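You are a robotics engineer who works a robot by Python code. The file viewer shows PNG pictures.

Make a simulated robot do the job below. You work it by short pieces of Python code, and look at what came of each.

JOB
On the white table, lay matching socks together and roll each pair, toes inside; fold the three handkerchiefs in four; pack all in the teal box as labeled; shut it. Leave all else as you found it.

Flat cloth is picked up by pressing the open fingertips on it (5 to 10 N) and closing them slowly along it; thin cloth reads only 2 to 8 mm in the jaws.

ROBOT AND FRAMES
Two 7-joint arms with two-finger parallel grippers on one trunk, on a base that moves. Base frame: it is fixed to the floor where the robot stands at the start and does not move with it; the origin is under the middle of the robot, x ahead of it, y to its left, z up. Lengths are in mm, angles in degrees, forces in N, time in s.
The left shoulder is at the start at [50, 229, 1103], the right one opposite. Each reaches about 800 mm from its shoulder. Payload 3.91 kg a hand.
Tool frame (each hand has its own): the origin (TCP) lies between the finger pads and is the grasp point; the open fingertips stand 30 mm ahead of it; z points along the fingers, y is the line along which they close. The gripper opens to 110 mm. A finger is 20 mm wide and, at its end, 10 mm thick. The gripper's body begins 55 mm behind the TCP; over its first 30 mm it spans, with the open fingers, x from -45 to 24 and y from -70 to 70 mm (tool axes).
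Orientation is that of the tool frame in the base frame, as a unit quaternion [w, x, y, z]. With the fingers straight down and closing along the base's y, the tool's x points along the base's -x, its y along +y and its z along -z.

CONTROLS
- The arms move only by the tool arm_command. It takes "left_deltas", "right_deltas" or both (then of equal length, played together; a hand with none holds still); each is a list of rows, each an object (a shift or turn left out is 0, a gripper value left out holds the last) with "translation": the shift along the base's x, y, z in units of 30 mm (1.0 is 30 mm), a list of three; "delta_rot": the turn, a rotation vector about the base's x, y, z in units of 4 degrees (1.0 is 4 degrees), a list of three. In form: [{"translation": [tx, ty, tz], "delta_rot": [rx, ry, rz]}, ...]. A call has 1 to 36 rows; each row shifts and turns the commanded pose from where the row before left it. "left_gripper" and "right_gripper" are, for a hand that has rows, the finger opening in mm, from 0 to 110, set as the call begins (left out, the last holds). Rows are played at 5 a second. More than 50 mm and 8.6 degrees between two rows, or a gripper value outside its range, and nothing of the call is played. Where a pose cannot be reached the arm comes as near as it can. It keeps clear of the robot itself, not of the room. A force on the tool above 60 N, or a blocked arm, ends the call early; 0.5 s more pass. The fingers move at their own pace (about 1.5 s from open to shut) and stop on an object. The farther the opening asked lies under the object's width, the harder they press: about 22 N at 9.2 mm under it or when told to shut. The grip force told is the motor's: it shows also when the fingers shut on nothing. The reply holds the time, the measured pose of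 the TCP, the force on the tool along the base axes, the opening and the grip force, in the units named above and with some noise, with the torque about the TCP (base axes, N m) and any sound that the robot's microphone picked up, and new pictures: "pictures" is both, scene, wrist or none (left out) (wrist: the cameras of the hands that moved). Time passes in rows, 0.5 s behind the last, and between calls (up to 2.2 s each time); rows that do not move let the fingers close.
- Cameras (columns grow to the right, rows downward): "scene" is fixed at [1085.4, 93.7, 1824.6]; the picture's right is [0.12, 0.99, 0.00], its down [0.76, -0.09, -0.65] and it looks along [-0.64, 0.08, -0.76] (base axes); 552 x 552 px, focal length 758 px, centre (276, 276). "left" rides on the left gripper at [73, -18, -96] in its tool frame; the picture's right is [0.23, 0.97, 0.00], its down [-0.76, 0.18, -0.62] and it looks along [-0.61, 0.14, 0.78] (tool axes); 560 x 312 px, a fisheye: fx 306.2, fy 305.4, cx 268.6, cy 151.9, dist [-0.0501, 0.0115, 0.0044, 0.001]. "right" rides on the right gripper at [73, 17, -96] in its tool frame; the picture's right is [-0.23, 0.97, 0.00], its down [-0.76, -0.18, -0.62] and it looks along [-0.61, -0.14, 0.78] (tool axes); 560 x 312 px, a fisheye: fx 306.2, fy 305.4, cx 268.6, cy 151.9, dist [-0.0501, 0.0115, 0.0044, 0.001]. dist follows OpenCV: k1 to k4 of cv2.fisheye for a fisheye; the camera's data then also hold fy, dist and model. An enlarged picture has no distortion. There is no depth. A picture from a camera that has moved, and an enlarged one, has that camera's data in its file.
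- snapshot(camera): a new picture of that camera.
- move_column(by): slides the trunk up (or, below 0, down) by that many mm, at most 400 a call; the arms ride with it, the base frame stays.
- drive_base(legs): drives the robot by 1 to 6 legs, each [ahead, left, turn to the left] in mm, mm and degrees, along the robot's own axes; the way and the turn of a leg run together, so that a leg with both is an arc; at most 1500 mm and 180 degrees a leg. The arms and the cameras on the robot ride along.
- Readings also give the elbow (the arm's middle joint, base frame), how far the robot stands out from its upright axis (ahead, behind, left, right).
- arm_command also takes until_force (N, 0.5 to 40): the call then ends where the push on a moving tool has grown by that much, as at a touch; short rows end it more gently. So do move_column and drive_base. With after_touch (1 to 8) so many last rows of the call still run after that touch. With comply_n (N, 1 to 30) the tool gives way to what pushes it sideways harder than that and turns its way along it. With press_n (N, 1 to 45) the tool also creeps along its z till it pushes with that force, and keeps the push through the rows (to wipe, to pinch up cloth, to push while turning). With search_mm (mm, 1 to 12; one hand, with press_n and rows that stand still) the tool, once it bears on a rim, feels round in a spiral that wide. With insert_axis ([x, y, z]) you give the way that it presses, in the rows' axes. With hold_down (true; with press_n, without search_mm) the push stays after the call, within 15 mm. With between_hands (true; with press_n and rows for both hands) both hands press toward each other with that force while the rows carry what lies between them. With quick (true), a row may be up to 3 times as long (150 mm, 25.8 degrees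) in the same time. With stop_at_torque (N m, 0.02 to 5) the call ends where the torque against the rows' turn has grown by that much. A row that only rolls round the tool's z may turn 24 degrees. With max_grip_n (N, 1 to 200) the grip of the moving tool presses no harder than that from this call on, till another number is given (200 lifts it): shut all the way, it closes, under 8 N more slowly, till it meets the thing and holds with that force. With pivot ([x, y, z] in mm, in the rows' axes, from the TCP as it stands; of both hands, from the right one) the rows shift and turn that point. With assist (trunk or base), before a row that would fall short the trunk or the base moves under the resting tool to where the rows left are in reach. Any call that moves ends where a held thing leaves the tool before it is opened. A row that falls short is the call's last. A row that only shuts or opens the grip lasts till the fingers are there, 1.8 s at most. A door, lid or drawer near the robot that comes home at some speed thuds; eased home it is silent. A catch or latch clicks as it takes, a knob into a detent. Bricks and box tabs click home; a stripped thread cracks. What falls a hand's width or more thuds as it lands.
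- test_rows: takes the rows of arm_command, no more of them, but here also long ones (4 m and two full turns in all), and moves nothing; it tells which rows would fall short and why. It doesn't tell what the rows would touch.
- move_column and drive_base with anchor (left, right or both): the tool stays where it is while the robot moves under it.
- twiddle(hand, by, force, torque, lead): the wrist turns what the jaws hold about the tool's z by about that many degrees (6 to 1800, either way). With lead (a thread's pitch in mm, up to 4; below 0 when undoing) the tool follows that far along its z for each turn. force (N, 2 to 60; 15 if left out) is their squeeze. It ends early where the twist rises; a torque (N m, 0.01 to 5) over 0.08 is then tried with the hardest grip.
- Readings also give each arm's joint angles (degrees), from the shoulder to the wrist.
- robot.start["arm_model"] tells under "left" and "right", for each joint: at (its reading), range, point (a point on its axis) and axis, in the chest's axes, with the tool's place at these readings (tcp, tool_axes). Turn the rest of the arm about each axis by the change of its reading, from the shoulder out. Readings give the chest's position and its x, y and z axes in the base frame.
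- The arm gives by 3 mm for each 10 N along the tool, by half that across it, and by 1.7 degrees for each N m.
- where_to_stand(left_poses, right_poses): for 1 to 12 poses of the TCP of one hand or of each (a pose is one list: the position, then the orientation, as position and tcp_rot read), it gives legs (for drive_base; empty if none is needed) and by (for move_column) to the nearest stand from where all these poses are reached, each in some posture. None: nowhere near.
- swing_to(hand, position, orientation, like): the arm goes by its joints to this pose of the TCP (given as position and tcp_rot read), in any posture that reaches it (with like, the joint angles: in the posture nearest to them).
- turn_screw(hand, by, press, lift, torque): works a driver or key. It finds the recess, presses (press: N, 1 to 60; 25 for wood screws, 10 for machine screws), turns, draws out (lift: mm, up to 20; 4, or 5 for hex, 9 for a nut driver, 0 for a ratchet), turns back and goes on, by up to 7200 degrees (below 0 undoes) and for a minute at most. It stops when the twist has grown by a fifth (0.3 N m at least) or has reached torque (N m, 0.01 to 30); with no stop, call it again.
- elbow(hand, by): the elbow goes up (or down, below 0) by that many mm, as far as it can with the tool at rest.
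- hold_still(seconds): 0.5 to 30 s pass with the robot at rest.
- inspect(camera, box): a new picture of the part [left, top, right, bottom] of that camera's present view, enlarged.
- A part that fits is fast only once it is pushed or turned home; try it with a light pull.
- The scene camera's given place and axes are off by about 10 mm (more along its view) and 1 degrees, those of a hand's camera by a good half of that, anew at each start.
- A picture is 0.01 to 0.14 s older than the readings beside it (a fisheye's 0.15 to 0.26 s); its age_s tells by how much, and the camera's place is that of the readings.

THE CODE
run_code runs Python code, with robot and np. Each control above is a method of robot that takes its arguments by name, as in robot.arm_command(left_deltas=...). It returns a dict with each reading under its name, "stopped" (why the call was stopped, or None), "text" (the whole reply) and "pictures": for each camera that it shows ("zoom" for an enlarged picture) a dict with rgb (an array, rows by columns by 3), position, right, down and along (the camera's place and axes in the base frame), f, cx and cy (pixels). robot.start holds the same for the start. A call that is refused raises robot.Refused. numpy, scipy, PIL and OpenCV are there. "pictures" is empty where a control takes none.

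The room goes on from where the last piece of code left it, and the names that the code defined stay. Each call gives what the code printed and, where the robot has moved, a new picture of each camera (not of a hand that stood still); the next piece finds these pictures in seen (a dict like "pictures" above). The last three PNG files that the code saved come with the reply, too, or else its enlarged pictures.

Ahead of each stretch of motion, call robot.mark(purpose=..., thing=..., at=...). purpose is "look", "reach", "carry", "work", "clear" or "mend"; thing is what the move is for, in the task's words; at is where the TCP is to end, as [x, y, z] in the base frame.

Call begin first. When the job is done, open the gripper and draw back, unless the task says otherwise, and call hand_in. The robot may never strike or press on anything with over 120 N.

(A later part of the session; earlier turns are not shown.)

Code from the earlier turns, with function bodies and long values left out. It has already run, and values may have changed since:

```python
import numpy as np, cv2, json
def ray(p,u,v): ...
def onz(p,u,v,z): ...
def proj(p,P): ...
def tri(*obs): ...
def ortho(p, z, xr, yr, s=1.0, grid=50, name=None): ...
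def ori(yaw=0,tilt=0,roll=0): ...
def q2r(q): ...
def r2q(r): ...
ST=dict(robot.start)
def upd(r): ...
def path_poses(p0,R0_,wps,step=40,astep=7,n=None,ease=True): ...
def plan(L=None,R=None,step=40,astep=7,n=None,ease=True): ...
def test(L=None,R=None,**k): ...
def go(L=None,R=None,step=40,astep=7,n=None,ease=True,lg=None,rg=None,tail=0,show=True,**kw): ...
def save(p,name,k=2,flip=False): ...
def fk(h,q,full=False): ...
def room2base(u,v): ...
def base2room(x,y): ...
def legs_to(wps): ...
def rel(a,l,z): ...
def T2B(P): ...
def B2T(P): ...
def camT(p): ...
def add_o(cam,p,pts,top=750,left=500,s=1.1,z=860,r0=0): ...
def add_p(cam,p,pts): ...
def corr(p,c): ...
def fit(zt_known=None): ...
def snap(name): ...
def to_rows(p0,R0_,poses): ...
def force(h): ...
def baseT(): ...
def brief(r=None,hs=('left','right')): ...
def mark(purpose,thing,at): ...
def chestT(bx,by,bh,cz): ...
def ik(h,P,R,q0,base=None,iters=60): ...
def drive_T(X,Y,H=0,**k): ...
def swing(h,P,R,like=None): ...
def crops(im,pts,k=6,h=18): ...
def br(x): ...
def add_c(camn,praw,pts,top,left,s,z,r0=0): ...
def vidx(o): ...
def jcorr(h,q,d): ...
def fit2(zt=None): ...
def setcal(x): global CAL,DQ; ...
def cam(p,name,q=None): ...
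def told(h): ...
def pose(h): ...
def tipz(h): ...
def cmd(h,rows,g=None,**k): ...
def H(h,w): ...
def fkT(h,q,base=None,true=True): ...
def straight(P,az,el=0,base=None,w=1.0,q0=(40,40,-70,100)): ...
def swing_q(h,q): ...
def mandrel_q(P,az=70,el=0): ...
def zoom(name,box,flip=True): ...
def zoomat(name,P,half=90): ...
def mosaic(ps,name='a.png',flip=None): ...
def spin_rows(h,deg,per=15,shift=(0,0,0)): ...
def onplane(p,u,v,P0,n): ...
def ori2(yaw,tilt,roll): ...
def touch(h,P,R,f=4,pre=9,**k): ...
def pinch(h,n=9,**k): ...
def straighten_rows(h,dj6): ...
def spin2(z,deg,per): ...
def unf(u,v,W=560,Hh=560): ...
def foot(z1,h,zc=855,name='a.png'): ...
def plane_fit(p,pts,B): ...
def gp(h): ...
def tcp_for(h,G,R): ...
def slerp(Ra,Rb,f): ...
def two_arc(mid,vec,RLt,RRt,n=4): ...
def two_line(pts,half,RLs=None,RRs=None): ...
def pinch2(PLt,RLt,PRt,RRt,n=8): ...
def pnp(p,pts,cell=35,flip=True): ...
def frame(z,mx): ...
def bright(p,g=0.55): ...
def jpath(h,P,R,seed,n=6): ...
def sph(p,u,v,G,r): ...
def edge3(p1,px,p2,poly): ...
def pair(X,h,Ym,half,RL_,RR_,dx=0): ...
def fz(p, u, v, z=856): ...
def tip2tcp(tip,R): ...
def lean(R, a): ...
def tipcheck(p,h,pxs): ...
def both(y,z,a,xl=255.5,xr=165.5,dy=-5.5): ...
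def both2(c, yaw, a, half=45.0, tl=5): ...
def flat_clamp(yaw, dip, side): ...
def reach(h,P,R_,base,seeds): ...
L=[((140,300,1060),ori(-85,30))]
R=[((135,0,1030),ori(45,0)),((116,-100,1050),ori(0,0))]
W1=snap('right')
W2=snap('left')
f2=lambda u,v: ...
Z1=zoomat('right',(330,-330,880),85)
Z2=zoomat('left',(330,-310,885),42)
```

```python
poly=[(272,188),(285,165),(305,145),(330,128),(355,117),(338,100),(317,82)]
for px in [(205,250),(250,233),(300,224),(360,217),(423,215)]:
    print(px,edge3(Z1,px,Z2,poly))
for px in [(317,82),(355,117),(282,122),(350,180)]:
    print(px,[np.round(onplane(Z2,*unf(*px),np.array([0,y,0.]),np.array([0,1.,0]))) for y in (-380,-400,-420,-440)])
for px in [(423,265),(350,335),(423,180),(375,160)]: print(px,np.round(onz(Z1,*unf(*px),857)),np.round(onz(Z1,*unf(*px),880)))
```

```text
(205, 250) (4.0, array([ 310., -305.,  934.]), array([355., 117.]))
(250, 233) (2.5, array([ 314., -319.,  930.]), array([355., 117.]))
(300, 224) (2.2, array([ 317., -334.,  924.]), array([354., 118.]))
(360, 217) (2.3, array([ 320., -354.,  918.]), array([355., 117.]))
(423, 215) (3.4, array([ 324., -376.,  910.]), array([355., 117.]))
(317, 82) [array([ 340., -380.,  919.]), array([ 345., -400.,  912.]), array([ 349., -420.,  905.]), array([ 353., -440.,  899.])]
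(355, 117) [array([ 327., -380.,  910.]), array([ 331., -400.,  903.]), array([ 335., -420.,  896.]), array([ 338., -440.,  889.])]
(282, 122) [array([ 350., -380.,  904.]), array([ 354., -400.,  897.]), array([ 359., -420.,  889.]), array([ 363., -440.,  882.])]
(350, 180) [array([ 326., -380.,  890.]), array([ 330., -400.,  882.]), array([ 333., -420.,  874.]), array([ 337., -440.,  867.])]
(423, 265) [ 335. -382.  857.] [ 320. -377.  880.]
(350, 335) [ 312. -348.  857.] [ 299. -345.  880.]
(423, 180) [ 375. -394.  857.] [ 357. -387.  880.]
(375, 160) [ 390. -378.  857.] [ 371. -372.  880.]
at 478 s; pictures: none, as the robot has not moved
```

```python
R=[((290,-370,1035),ori(50,0)),((340,-410,990),ori(90,0))]
L=[((235,20,1055),ori(-85,52))]
print(test(L=L,R=R)['text'])
mark('reach','yellow handkerchief',R[-1][0])
go(L=L,R=R,rg=36,lg=60,step=30,astep=8,tail=2)
Z0=Z1
Z1=zoomat('right',(342,-400,900),75); Z2=zoomat('left',(340,-390,900),36)
mosaic([Z1,Z2],'a.png',flip=[True,True])
```

```text
16 rows: every row is in reach
every row is in reach
left [ 236.3   20.2 1056. ] ytr [-85.3  51.5   0.7] F [ 0.2  0.4 -0.7] w 59.6 g 0.0 elb [  18.  379. 1226.] j [  96   60 -105  110  -49   43  123]
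right [ 340.8 -413.3  989.1] ytr [90.3 -0.4 -2.3] F [-0.1 -0.1  0.4] w 36.1 g 0.1 elb [  70. -549. 1228.] j [  95   46 -105   80   94  -80  -58]
t 480.9 base [-203.9 -109.4   -0.1] chest z 1212.4 stopped None
at 481 s; pictures: scene, right, left, a.png
```

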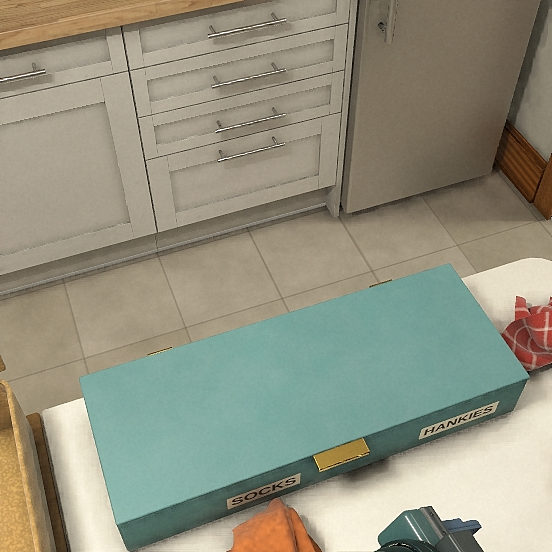

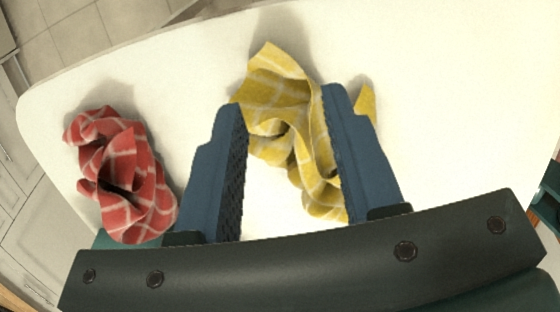

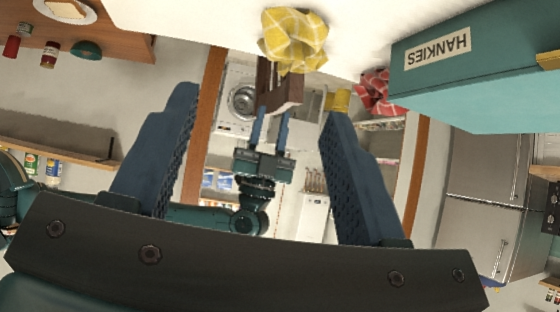

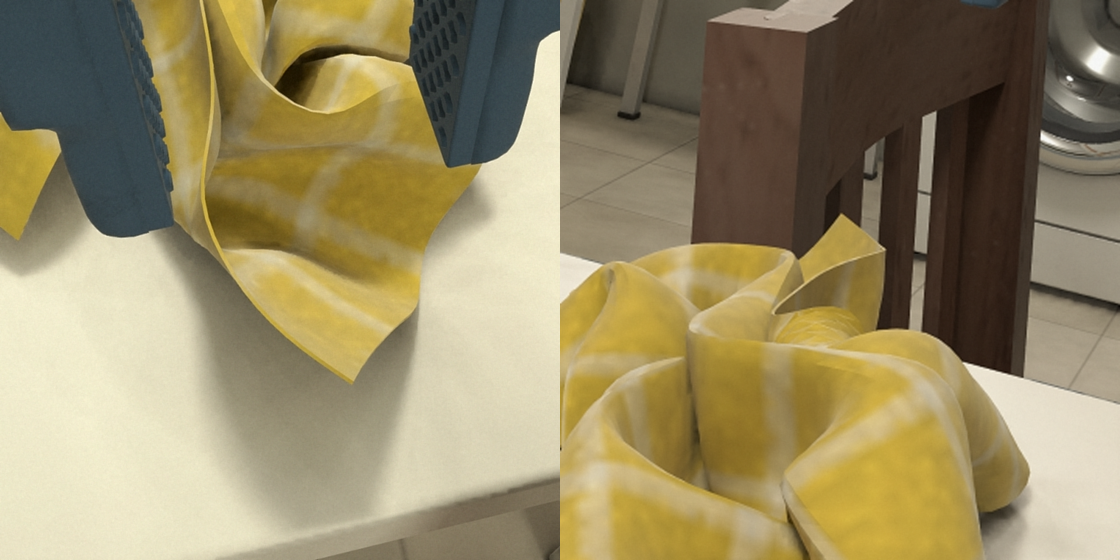

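```python
print('corner',tri((Z1,*unf(353,382)),(Z2,*unf(281,213))))
top=[(353,382),(285,330),(225,265),(203,200),(212,110),(205,20)]
for px in [(303,232),(324,250),(285,262),(245,285),(215,312)]:
    print(px,edge3(Z2,px,Z1,top))
for px in [(423,215),(360,217),(300,224)]:
    print('Z0',px,edge3(Z0,px,Z1,top))
side=[(353,382),(380,345),(417,305),(422,255),(445,210),(478,170)]
for px in [(262,235),(240,258)]:
    print('side',px,edge3(Z2,px,Z1,side))
```

```text
corner (array([ 350.1, -428.2,  901.5]), [1.7, 1.7])
(303, 232) (0.0, array([ 343., -422.,  900.]), array([317., 355.]))
(324, 250) (0.0, array([ 328., -385.,  907.]), array([205., 176.]))
(285, 262) (0.1, array([ 347., -422.,  890.]), array([335., 368.]))
(245, 285) (1.4, array([ 335., -344.,  906.]), array([205.,  20.]))
(215, 312) (3.6, array([ 338., -338.,  900.]), array([205.,  20.]))
Z0 (423, 215) (0.2, array([ 328., -378.,  897.]), array([206., 172.]))
Z0 (360, 217) (0.2, array([ 333., -357.,  897.]), array([211.,  91.]))
Z0 (300, 224) (0.4, array([ 334., -337.,  897.]), array([205.,  20.]))
side (262, 235) (0.0, array([ 355., -422.,  896.]), array([376., 351.]))
side (240, 258) (0.1, array([ 358., -418.,  890.]), array([386., 339.]))
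at 481 s; pictures: none, as the robot has not moved
```

```python
C=np.array([350,-428,901.5])
e1=np.array([-0.62,0.77,-0.1]); e1/=np.linalg.norm(e1)
e2=np.array([0.45,0.52,-0.73]); e2-= (e2@e1)*e1; e2/=np.linalg.norm(e2)
Rc=frame(e2,e1); print(e2,Rc.apply([1,0,0]),Rc.apply([0,1,0]))
tipC=C+16*e2+11*e1
Ppre=tipC-30*e2-34*e2
print(test(R=[(Ppre,Rc),(tipC-30*e2,Rc)])['text'], Ppre, Ppre+Rc.apply([73,17,-96]))
print(ik('right',Ppre,Rc,np.array(ST['right_joint angles'],float)))
mark('reach','yellow handkerchief',Ppre)
go(R=[(Ppre,Rc)],rg=30,step=25,astep=7,tail=2)
Z0=Z1
Z1=zoomat('right',C+8*e1+8*e2,60); Z2=zoomat('left',(345,-425,905),36)
mosaic([Z1,Z2],'a.png',flip=[True,True])
```

```text
[ 0.6  0.4 -0.7] [ 0.6 -0.8  0.1] [-0.5 -0.5 -0.7]
12 rows: every row is in reach
every row is in reach [ 315.2 -437.5  935.1] [ 296.1 -538.6 1000.1]
(array([  82.2,   72.3, -106.4,  100.4,   88.1,  -23.4, -105.3]), np.float64(0.2629637496812933), array([ -44.1, -628.2, 1191.5]))
right [ 315.8 -439.7  937.6] ytr [128.2  -7.  -43.3] F [ 1.8 -0.3 -0.3] w 30.0 g 0.1 elb [ -48. -627. 1188.] j [  80   73 -104  101   84  -26 -102]
t 483.6 base [-203.9 -109.4   -0.1] chest z 1212.4 stopped None
at 484 s; pictures: scene, right, a.png
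```

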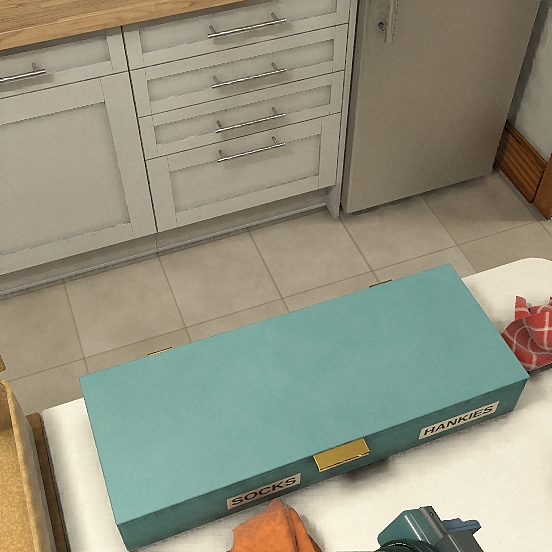

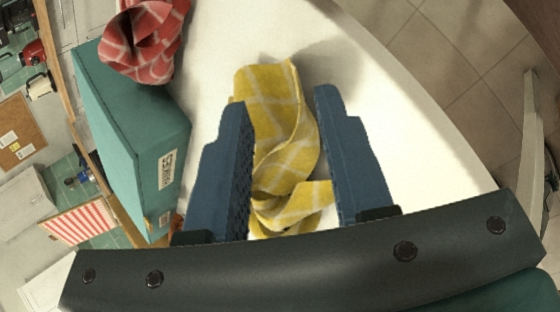

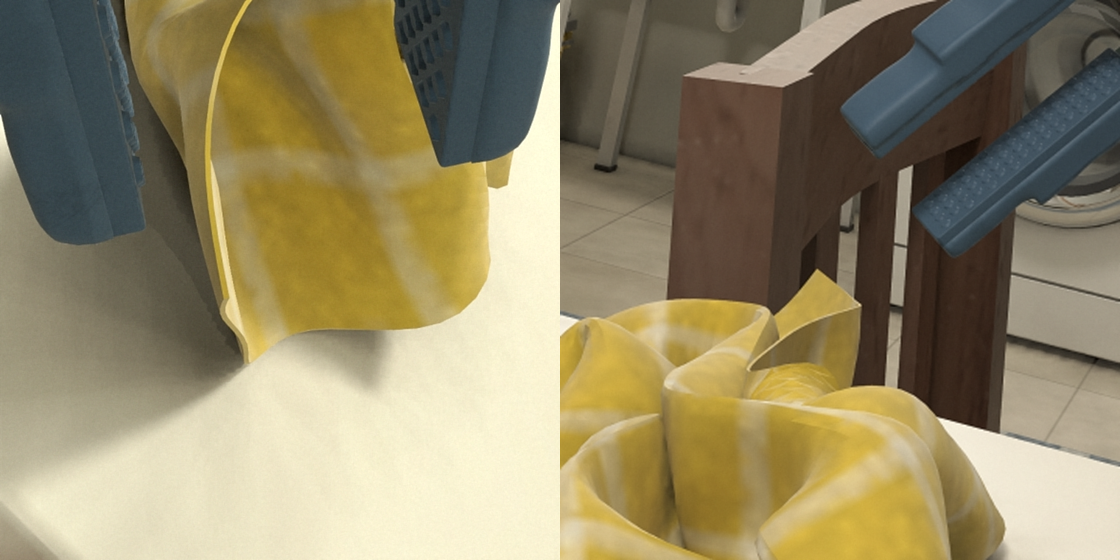

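```python
print(tri((Z0,*unf(353,382)),(Z1,*unf(228,300))))
P,R_=pose('right')
polyZ1=[(228,300),(218,230),(209,160),(211,100),(225,45),(248,0)]
for px in [(353,382),(320,358),(285,330),(250,295),(225,265),(203,200)]:
    e,Q,q=edge3(Z0,px,Z1,polyZ1); print(px,e,Q,q,np.round(R_.inv().apply(Q-P),1))
polyZ1=[(228,300),(225,312),(243,340),(248,365),(280,340),(320,329),(420,328)]
for px in [(365,362),(380,345),(400,325),(417,305)]:
    e,Q,q=edge3(Z0,px,Z1,polyZ1); print('side',px,e,Q,q,np.round(R_.inv().apply(Q-P),1))
```

```text
(array([ 349.9, -423.9,  886.7]), [0.5, 0.5])
(353, 382) 0.5 [ 350. -424.  887.] [228. 300.] [ 2.6  8.5 62.5]
(320, 358) 0.0 [ 345. -418.  886.] [221. 248.] [-5.3  8.7 62.3]
(285, 330) 0.0 [ 339. -411.  886.] [212. 186.] [-14.4   8.2  61.3]
(250, 295) 0.1 [ 334. -402.  886.] [210. 122.] [-24.5   6.2  61.5]
(225, 265) 0.0 [ 330. -395.  888.] [219.  68.] [-32.2   3.3  60.1]
(203, 200) 0.0 [ 327. -379.  887.] [247.   2.] [-46.6  -2.7  64.8]
side (365, 362) 0.0 [ 355. -418.  878.] [230. 319.] [-0.1  8.9 74.1]
side (380, 345) 0.0 [ 360. -414.  873.] [239. 334.] [-0.8  7.7 82.1]
side (400, 325) 0.0 [ 367. -407.  863.] [246. 354.] [-3.1  7.2 95.9]
side (417, 305) 0.0 [ 367. -412.  886.] [341. 329.] [ 3.6 -5.9 77.5]
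at 484 s; pictures: none, as the robot has not moved
```

```python
for y in (-25,-15,15,25):
    for x in (-10,10):
        Q=P+R_.apply([x,y,30]); print(x,y,np.round(Q),np.round(559-np.array(proj(Z2,Q))))
for Q in [(350,-424,887),(350,-428,901.5)]: print(Q,np.round(559-np.array(proj(Z2,np.array(Q,float)))))
```

```text
-10 -25 [ 340. -408.  932.] [298. 183.]
10 -25 [ 353. -424.  934.] [273. 154.]
-10 -15 [ 335. -414.  925.] [317. 208.]
10 -15 [ 348. -429.  927.] [291. 179.]
-10 15 [ 320. -429.  905.] [372. 283.]
10 15 [ 332. -445.  907.] [345. 252.]
-10 25 [ 314. -434.  898.] [390. 307.]
10 25 [ 327. -450.  900.] [363. 276.]
(350, -424, 887) [253. 323.]
(350, -428, 901.5) [266. 269.]
at 484 s; pictures: none, as the robot has not moved
```

```python
Pc=P+R_.apply([-9.4,5.5,48.5])
mark('reach','yellow handkerchief',Pc)
go(R=[(P+R_.apply([-8,5.5,22]),R_),(Pc,R_)],rg=22,step=12,tail=1)
cmd('right',[{}]*3,g=0); brief(hs=('right',))
Z1=zoomat('right',Pc+R_.apply([0,0,25]),60); Z2=zoomat('left',(345,-415,900),36)
mosaic([Z1,Z2],'a.png',flip=[True,True])
```

```text
right [ 335.  -417.4  897.9] ytr [127.9  -7.  -43.3] F [ 1.4 -0.6 -0.3] w 22.1 g 0.1 elb [ -12. -610. 1175.] j [  78   65 -107   95   78  -20  -95]
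t 485.3 base [-203.9 -109.4   -0.1] chest z 1212.1 stopped None
right [ 335.1 -417.3  897.9] ytr [127.9  -7.  -43.3] F [ 1.6 -0.5 -0.3] w 1.9 g 21.5 elb [ -12. -610. 1175.] j [  78   65 -107   95   78  -20  -95]
t 486.5 base [-203.9 -109.4   -0.1] chest z 1212.1 stopped None
at 487 s; pictures: scene, right, a.png
```

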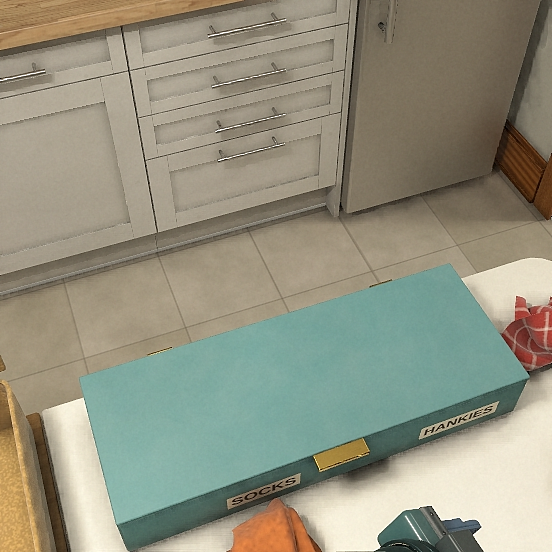

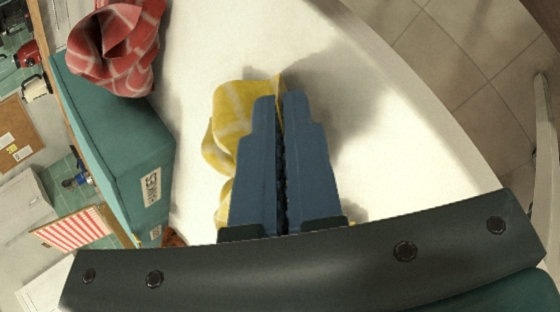

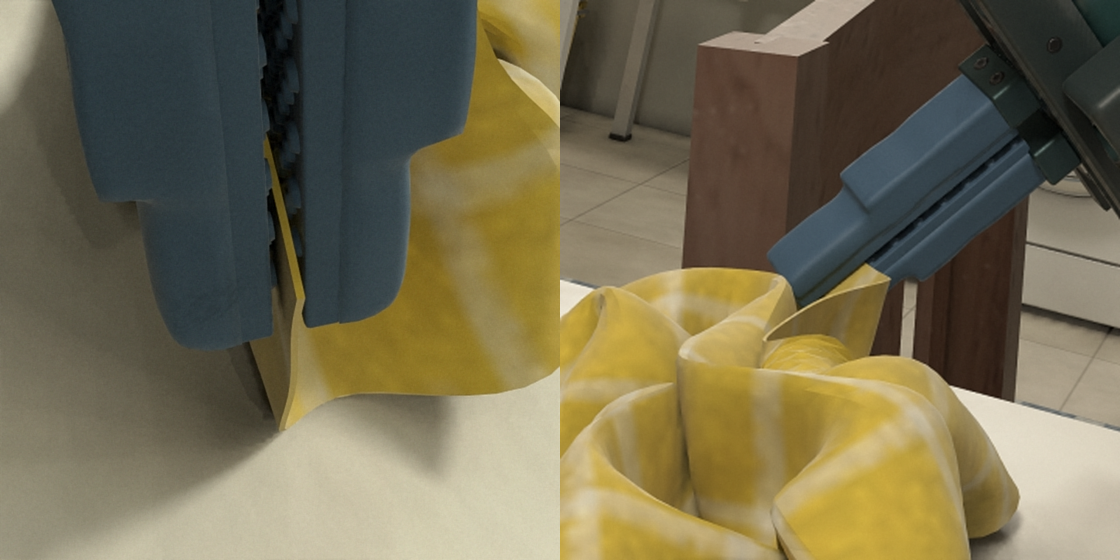

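```python
R=[((325,-400,960),slerp(R_,ori(100,0),0.4)),((300,-330,1080),ori(70,0)),((270,-260,1200),ori(5,0)),((250,-220,1285),ori(-60,0))]
print(test(R=R)['text'])
q=np.array(ST['right_joint angles'],float)
for a,Ra in R+[((250,-220,1285),ori(-105,0)),((230,-340,1200),ori(-90,-45))]:
    q,e,el=ik('right',np.array(a,float),Ra,q); print(np.round(q),round(e,2),np.round(el))
```

```text
35 rows: every row is in reach
every row is in reach
[  89.   62. -104.  100.   79.  -50.  -75.] 0.09 [  10. -602. 1205.]
[103.  43. -98.  90.  99. -91. -23.] 0.34 [  81. -536. 1262.]
[ 117.   33.  -96.   88.  112. -100.   50.] 0.14 [  87. -492. 1333.]
[ 130.   24. -101.   79.  124. -103.  115.] 0.0 [  71. -448. 1396.]
[ 134.   23. -108.   79.  129. -100.  158.] 0.17 [  59. -444. 1412.]
[114.  67. -98.  99. 139. -77. 123.] 0.0 [ -26. -616. 1266.]
at 487 s; pictures: scene
```

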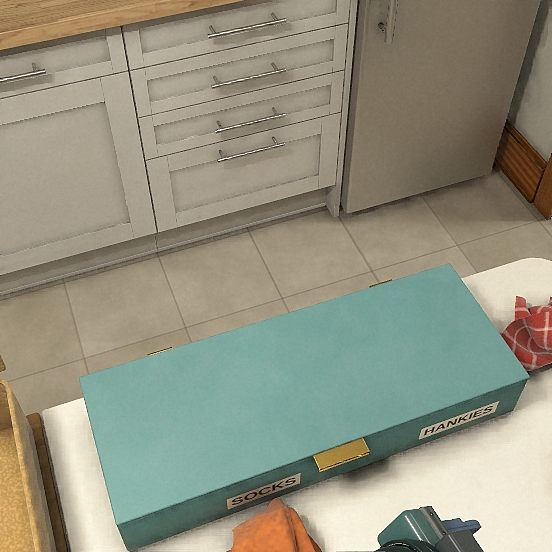

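```python
R=[((325,-400,960),slerp(R_,ori(105,0),0.4)),((305,-330,1080),ori(85,0)),((280,-270,1210),ori(40,0)),((255,-220,1285),ori(-50,0))]
mark('work','yellow handkerchief',R[-1][0])
go(R=R,step=35,astep=8,tail=5)
W1=snap('right'); W2=snap('left')
save(W2,'l.png',k=2,flip=True)
Z1=zoomat('right',(255,-220,1040),62); Z2=zoomat('left',(255,-220,1030),110)
mosaic([Z1,Z2],'a.png',flip=[True,True])
```

```text
right [ 253.9 -214.8 1282.7] ytr [-50.4   0.8   2.7] F [ 0.2 -0.1  0.1] w 1.9 g 22.1 elb [  61. -446. 1406.] j [ 133   24 -106   80  126  -99  104]
t 493.6 base [-203.9 -109.4   -0.1] chest z 1212.0 stopped None
at 497 s; pictures: scene, right, l.png, a.png
```

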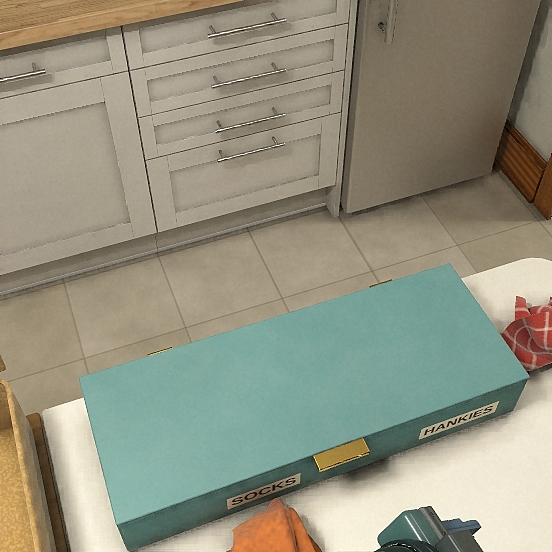

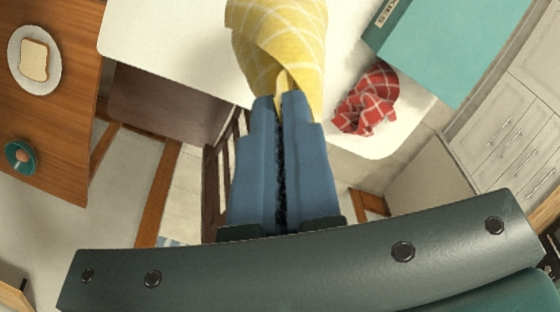

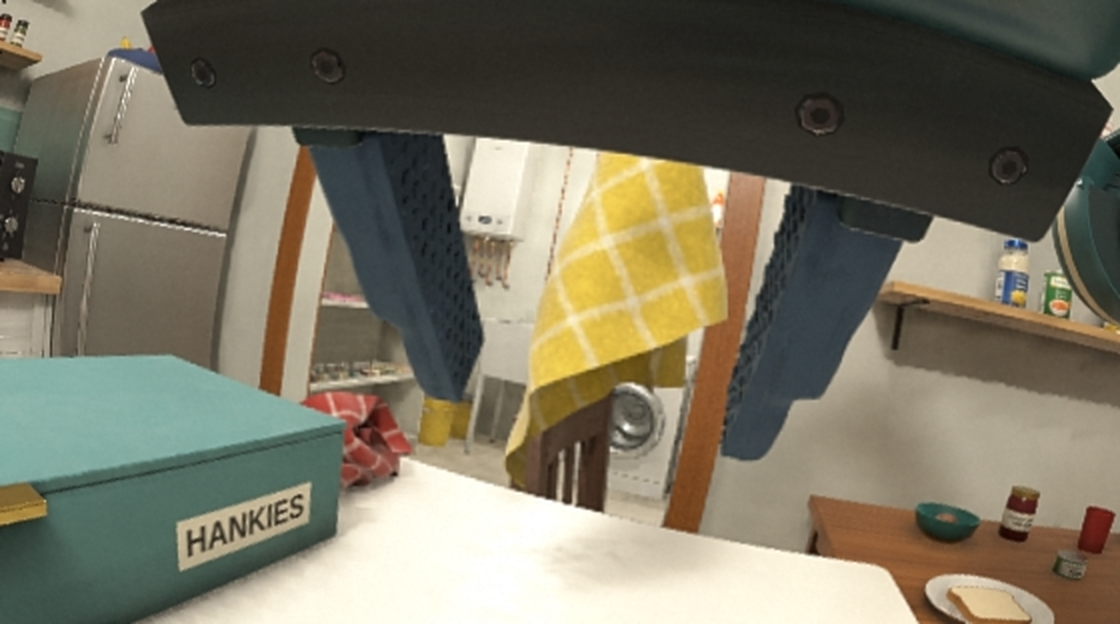

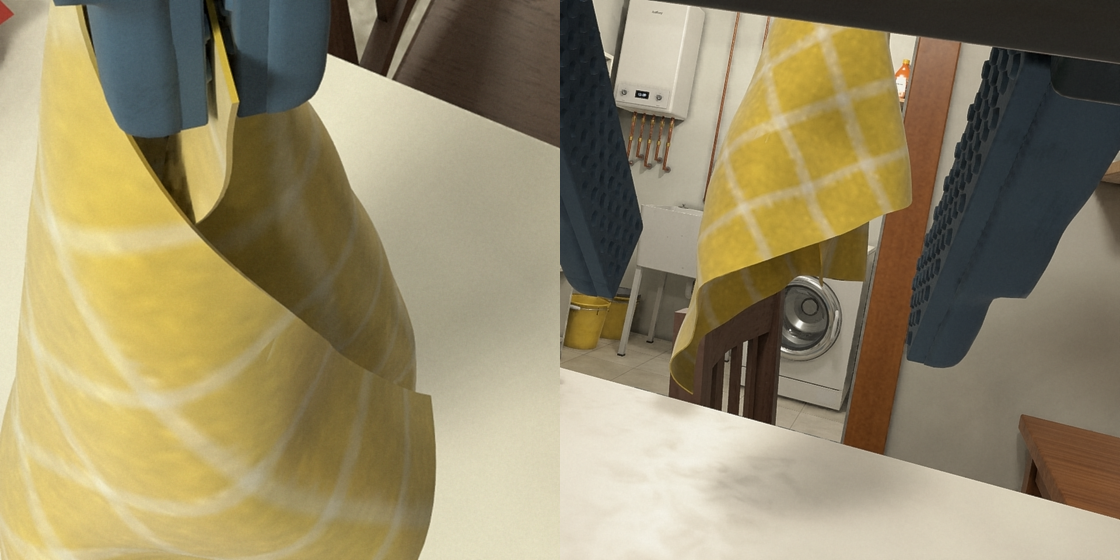

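```python
C,e=tri((Z1,*unf(432,396)),(Z2,*unf(350,205))); print(C,e,np.linalg.norm(C-gp('right')))
bot=[(350,205),(330,212),(300,224),(260,241),(200,262),(140,287)]
for px in [(436,450),(431,500),(418,558)]: print('bottom',px,edge3(Z1,px,Z2,bot))
up=[(350,205),(349,170),(341,110),(330,36)]
for px in [(390,382),(340,355),(300,320),(240,275),(196,228)]: print('upper',px,edge3(Z1,px,Z2,up))
```

```text
[ 218.5 -245.9 1069.7] [5.0, 5.0] 196.97442177046582
bottom (436, 450) (0.1, array([ 218., -236., 1067.]), array([341., 208.]))
bottom (431, 500) (0.0, array([ 215., -224., 1068.]), array([346., 206.]))
bottom (418, 558) (0.0, array([ 214., -212., 1068.]), array([349., 205.]))
upper (390, 382) (0.1, array([ 230., -227., 1129.]), array([338.,  91.]))
upper (340, 355) (0.2, array([ 238., -220., 1154.]), array([331.,  40.]))
upper (300, 320) (4.2, array([ 243., -222., 1157.]), array([330.,  36.]))
upper (240, 275) (10.8, array([ 250., -224., 1159.]), array([330.,  36.]))
upper (196, 228) (16.2, array([ 255., -228., 1162.]), array([330.,  36.]))
at 497 s; pictures: none, as the robot has not moved
```

```python
Rr=ori(-95,-38); Pr=tcp_for('right',np.array([255,-215,1262.]),Rr)
R=[(Pr,Rr)]; L=[((175,-40,1055),ori(-65,62))]
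print(test(L=L,R=R)['text'])
print(ik('right',Pr,Rr,np.array(ST['right_joint angles'],float)))
mark('reach','yellow handkerchief',L[-1][0])
go(L=L,R=R,step=30,astep=5,lg=50,tail=5)
W1=snap('right'); W2=snap('left')
save(W1,'r.png',k=2,flip=True)
Z1=zoomat('right',(255,-190,1060),62); Z2=zoomat('left',(255,-215,1040),110)
mosaic([Z1,Z2],'a.png',flip=[True,True])
```

```text
11 rows: every row is in reach
every row is in reach
(array([ 128.1,   44.9, -103.5,   91.8,  140.6,  -73. ,  140.9]), np.float64(0.002310124569082325), array([  31.7, -544. , 1352.2]))
left [ 175.5  -41.6 1055.9] ytr [-64.7  62.2  -0.6] F [-0.3  0.7 -1. ] w 49.6 g 0.1 elb [  34.  340. 1324.] j [ 125   47 -147  136  -40  -12  133]
right [ 254.5 -231.3 1282.3] ytr [-94.3 -39.    0. ] F [ 1.6 -0.8 -0.7] w 1.9 g 22.2 elb [  28. -543. 1354.] j [ 129   45 -105   91  143  -74  138]
t 501.5 base [-203.9 -109.4   -0.1] chest z 1211.2 stopped None
at 503 s; pictures: scene, right, left, r.png, a.png
```

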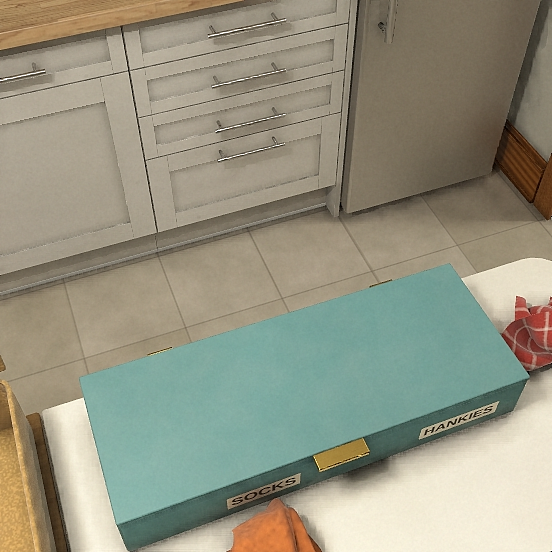

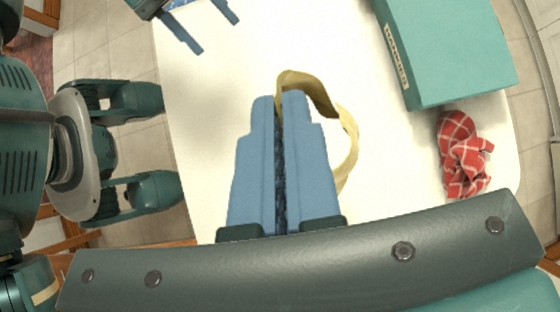

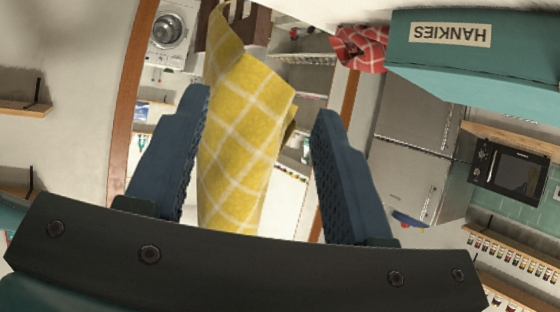

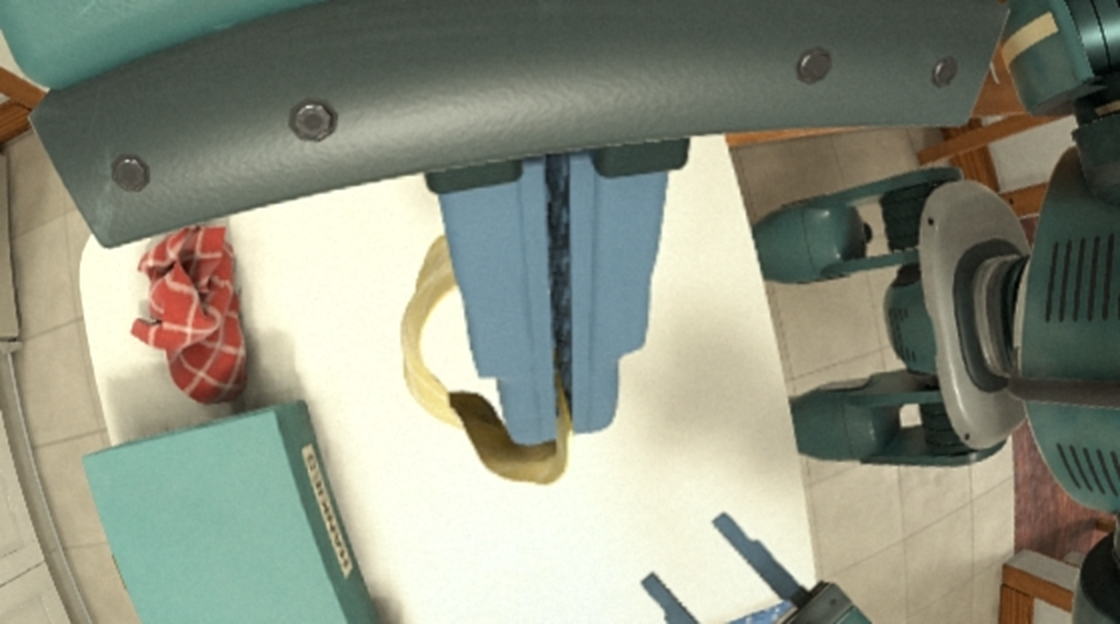

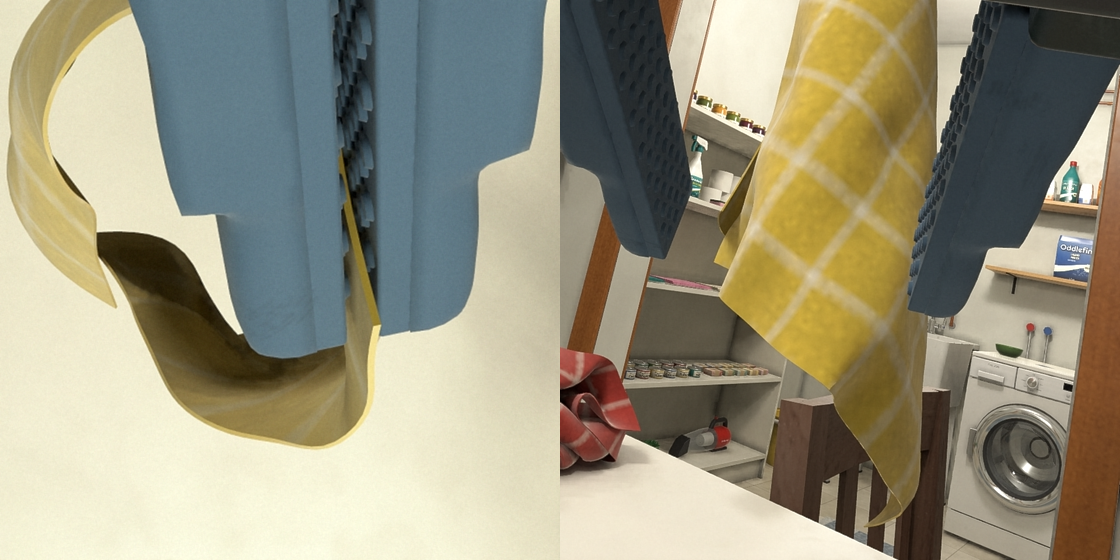

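```python
print(tri((Z1,*unf(115,306)),(Z2,*unf(155,262))), tri((Z1,*unf(100,233)),(Z2,*unf(160,297))))
print(tri((Z1,*unf(115,306)),(Z2,*unf(160,297))), tri((Z1,*unf(100,233)),(Z2,*unf(155,262))))
Z3=zoomat('right',(305,-200,1030),30); Z4=zoomat('left',(305,-200,1040),36)
mosaic([Z3,Z4],'a.png',flip=[True,True])
```

```text
(array([ 301.6, -189.2, 1037.3]), [1.9, 1.9]) (array([ 304.2, -207.2, 1021. ]), [0.7, 0.7])
(array([ 299.7, -189.7, 1022.8]), [6.0, 6.0]) (array([ 305.9, -205.8, 1036.5]), [4.7, 4.7])
at 503 s; pictures: a.png
```

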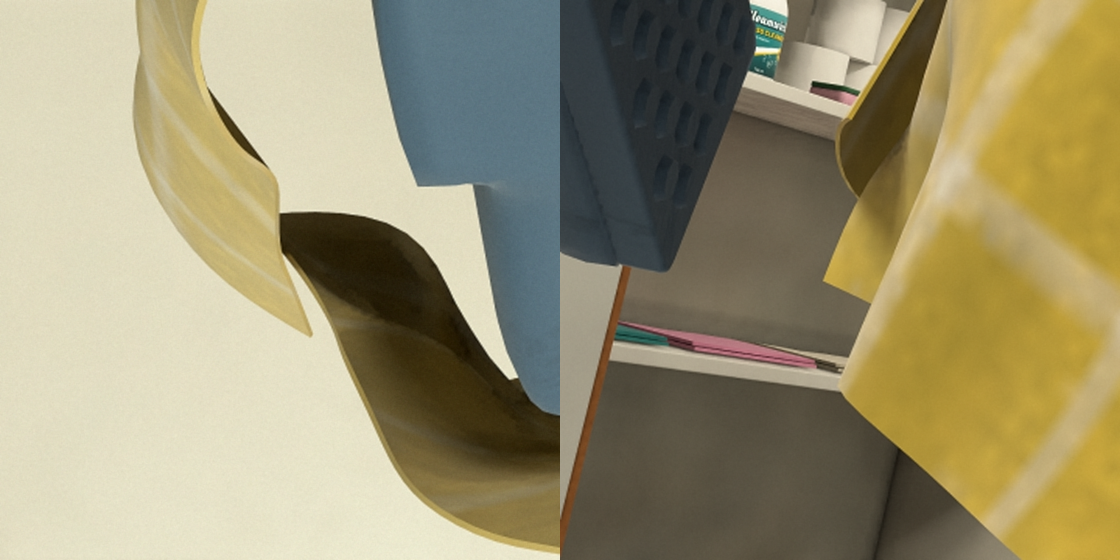

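```python
Rr=ori(-105,-21); Pr=tcp_for('right',np.array([255,-215,1262.]),Rr)
R=[(Pr,Rr)]
print(test(R=R)['text'])
mark('work','yellow handkerchief',Pr)
go(R=R,step=30,astep=4,tail=5)
Z1=zoomat('right',(262,-190,1060),62); Z2=zoomat('left',(262,-200,1060),90)
mosaic([Z1,Z2],'a.png',flip=[True,True])
```

```text
5 rows: every row is in reach
every row is in reach
right [ 251.9 -220.7 1281.9] ytr [-105.3  -21.3   -0.4] F [ 1.  -0.5 -0.1] w 1.9 g 22.0 elb [  30. -499. 1401.] j [ 137   35 -112   89  137  -81  154]
t 505.3 base [-203.9 -109.4   -0.1] chest z 1211.8 stopped None
at 506 s; pictures: scene, right, a.png
```

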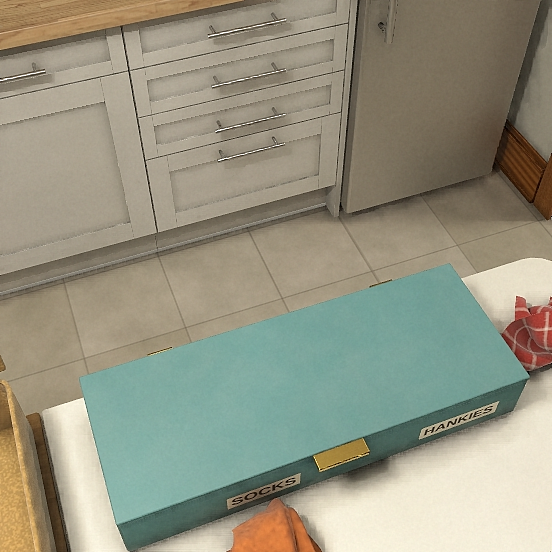

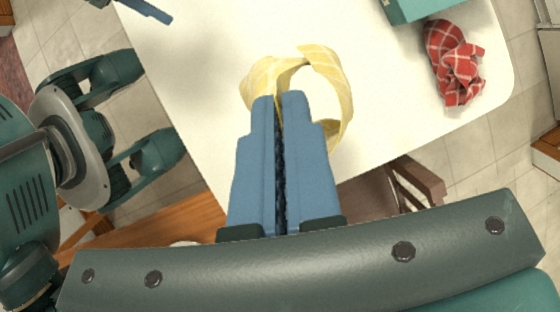

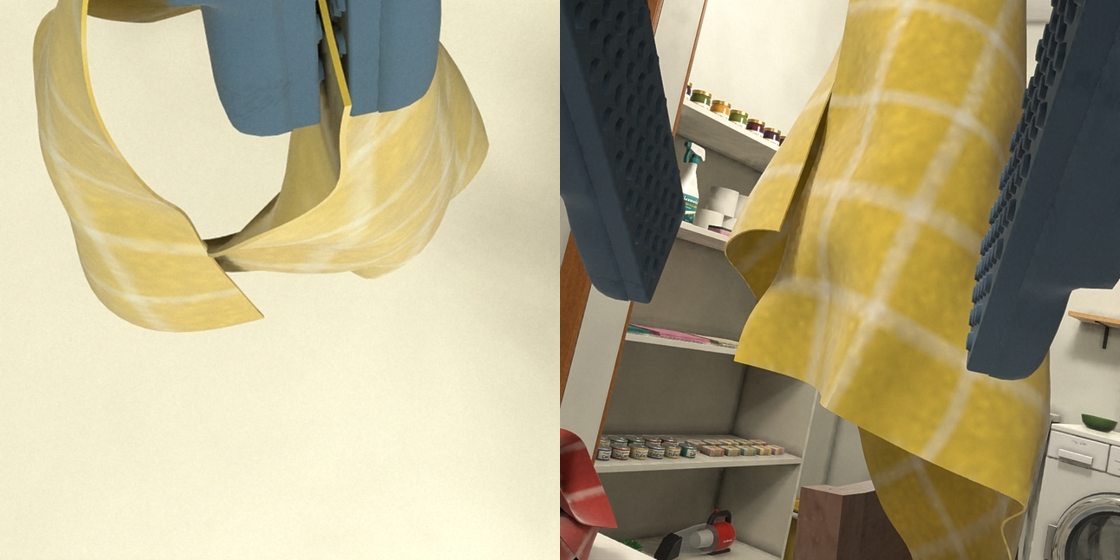

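```python
C,e=tri((Z1,*unf(263,317)),(Z2,*unf(221,232))); print(C,e,np.linalg.norm(C-gp('right')))
bot=[(263,317),(215,329),(160,331),(120,319),(93,292),(80,245)]
for px in [(200,230),(180,232),(168,243),(170,260),(195,297)]: print('bottom',px,edge3(Z2,px,Z1,bot))
up=[(263,317),(235,280),(210,252),(185,210),(130,168),(95,110),(84,40)]
for px in [(232,203),(245,168),(258,130),(270,93)]: print('upper',px,edge3(Z2,px,Z1,up))
print('z corner',[np.round(onplane(Z2,*unf(174,360),np.array([0,y,0.]),np.array([0,1.,0]))) for y in (-170,-190,-210)], [np.round(onz(Z1,*unf(222,268),z)) for z in (1020,1060,1100)])
```

```text
[ 273.4 -181.9 1066.3] [0.4, 0.4] 198.53881846641076
bottom (200, 230) (0.0, array([ 285., -185., 1066.]), array([218., 328.]))
bottom (180, 232) (0.0, array([ 309., -207., 1067.]), array([ 97., 296.]))
bottom (168, 243) (0.4, array([ 307., -198., 1061.]), array([122., 320.]))
bottom (170, 260) (0.0, array([ 299., -191., 1055.]), array([160., 331.]))
bottom (195, 297) (0.1, array([ 279., -183., 1043.]), array([240., 323.]))
upper (232, 203) (0.0, array([ 274., -184., 1077.]), array([259., 311.]))
upper (245, 168) (0.0, array([ 274., -189., 1091.]), array([248., 298.]))
upper (258, 130) (0.0, array([ 275., -193., 1106.]), array([236., 282.]))
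upper (270, 93) (0.0, array([ 276., -197., 1122.]), array([223., 267.]))
z corner [array([ 273., -170., 1022.]), array([ 287., -190., 1021.]), array([ 301., -210., 1020.])] [array([ 278., -199., 1020.]), array([ 277., -198., 1060.]), array([ 277., -198., 1100.])]
at 506 s; pictures: none, as the robot has not moved
```

```python
eu=np.array([0.04,-0.24,0.97]); zb=np.array([0.87,-0.48,-0.14]); zb/=np.linalg.norm(zb); eu-=(eu@zb)*zb; eu/=np.linalg.norm(eu)
Rc=frame(zb,eu); tipC=C+16*zb+11*eu
Ppre=tipC-30*zb-42*zb
print(Ppre,Rc.apply([0,1,0]))
print(test(L=[(Ppre,Rc),(tipC-30*zb,Rc)])['text'])
q=np.array(ST['left_joint angles'],float)
P0,R0=pose('left')
for f in (0.33,0.66,1):
    q,e,el=ik('left',P0+(Ppre-P0)*f,slerp(R0,Rc,f),q); print(np.round(q),round(e,2),np.round(el))
```

```text
[ 225.2 -157.7 1084.8] [0.5 0.8 0.2]
9 rows: every row is in reach
every row is in reach
[ 124.   31. -146.  138.  -25.  -41.  129.] 0.02 [  79.  271. 1351.]
[ 124.   12. -144.  136.  -12.  -65.  135.] 0.04 [ 108.  170. 1371.]
[ 123.   -5. -139.  129.    4.  -82.  138.] 0.0 [ 112.   81. 1368.]
at 506 s; pictures: scene
```

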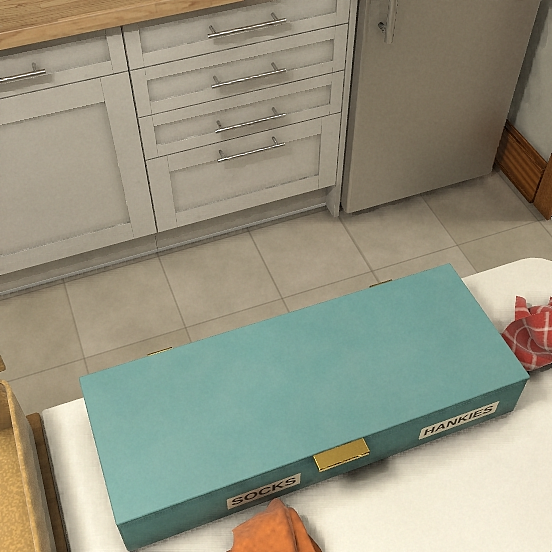

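```python
mark('reach','yellow handkerchief',Ppre)
go(L=[(Ppre,Rc)],lg=26,step=25,astep=6,tail=2)
Z0=Z2
Z1=zoomat('right',(262,-180,1075),50); Z2=zoomat('left',C+[0,0,10],65)
mosaic([Z1,Z2],'a.png',flip=[True,True])
```

```text
left [ 224.5 -154.3 1083.5] ytr [-81.3  75.9  52.5] F [-1.7  1.4 -1.2] w 25.6 g 0.1 elb [ 147.  181. 1255.] j [ 100   14 -121  129   -5  -82  106]
t 508.3 base [-203.9 -109.4   -0.1] chest z 1210.7 stopped None
at 509 s; pictures: scene, left, a.png
```

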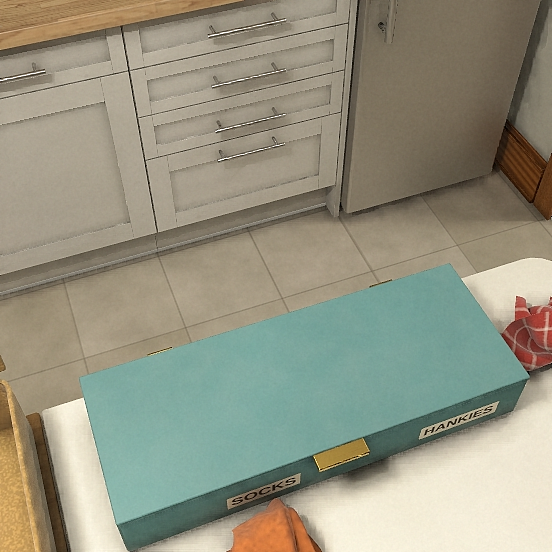

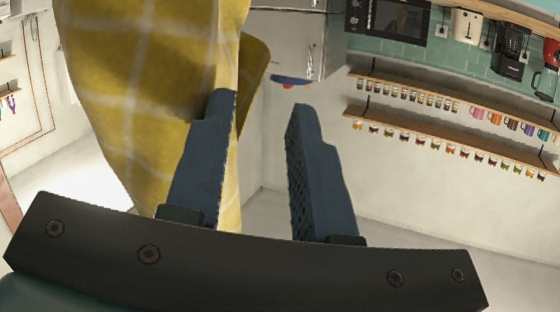

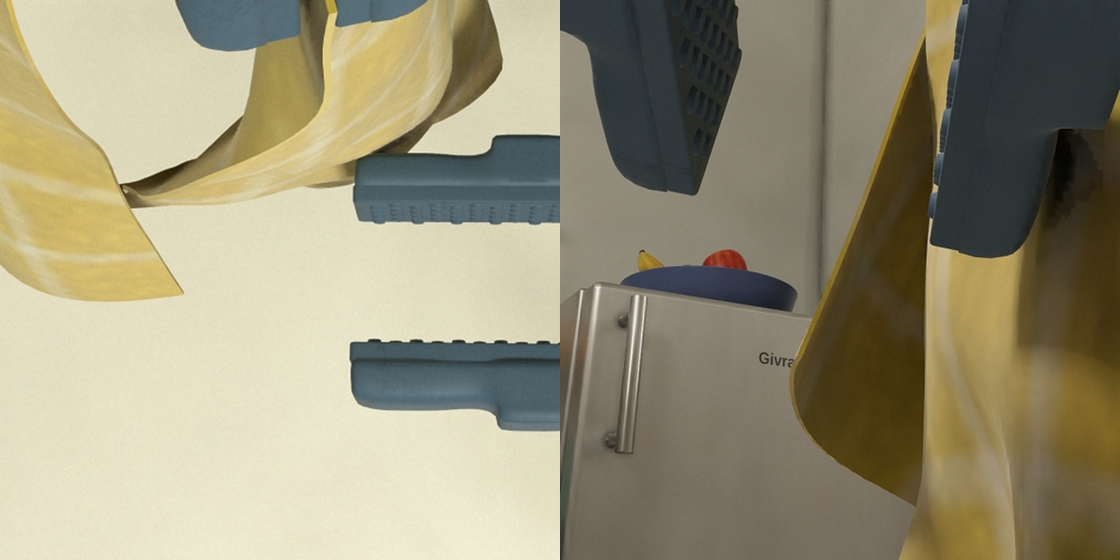

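```python
P,R_=pose('left')
Ca,e=tri((Z1,*unf(183,294)),(Z2,*unf(240,358))); Cb,e2_=tri((Z0,*unf(221,232)),(Z2,*unf(240,358)))
print(np.round(R_.inv().apply(Ca-P),1),e,np.round(R_.inv().apply(Cb-P),1),e2_)
for y in (-13,13):
  for x in (-10,10): print(x,y,np.round(559-np.array(proj(Z1,P+R_.apply([x,y,30])))))
```

```text
[ 9.7  1.  67.9] [0.2, 0.2] [12.5 -0.1 54. ] [2.5, 2.5]
-10 -13 [355. 209.]
10 -13 [360. 229.]
-10 13 [353. 344.]
10 13 [358. 357.]
at 509 s; pictures: none, as the robot has not moved
```

```python
Pc=P+R_.apply([-2,1.5,54])
mark('reach','yellow handkerchief',Pc)
go(L=[(Pc,R_)],lg=22,step=13,tail=1)
Z1=zoomat('right',(268,-183,1075),45)
cmd('left',[{}]*3,g=0); brief(hs=('left',))
Z2=zoomat('left',Pc+R_.apply([0,0,25]),60); Z3=zoomat('right',(268,-183,1075),45)
mosaic([Z1,Z3,Z2],'a.png',flip=[True,True,True])
```

```text
left [ 273.  -178.7 1077.9] ytr [-81.1  75.8  52.2] F [-1.4  1.6 -1.4] w 21.6 g 0.1 elb [ 149.  165. 1254.] j [ 100   12 -120  117   -4  -73  106]
t 510.5 base [-203.9 -109.4   -0.1] chest z 1212.3 stopped None
left [ 273.  -178.5 1078. ] ytr [-81.1  75.8  52.2] F [-1.5  1.6 -1.3] w 1.9 g 21.7 elb [ 150.  167. 1254.] j [ 100   12 -120  117   -4  -73  106]
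t 513.1 base [-203.9 -109.4   -0.1] chest z 1212.2 stopped None
at 515 s; pictures: scene, left, a.png
```

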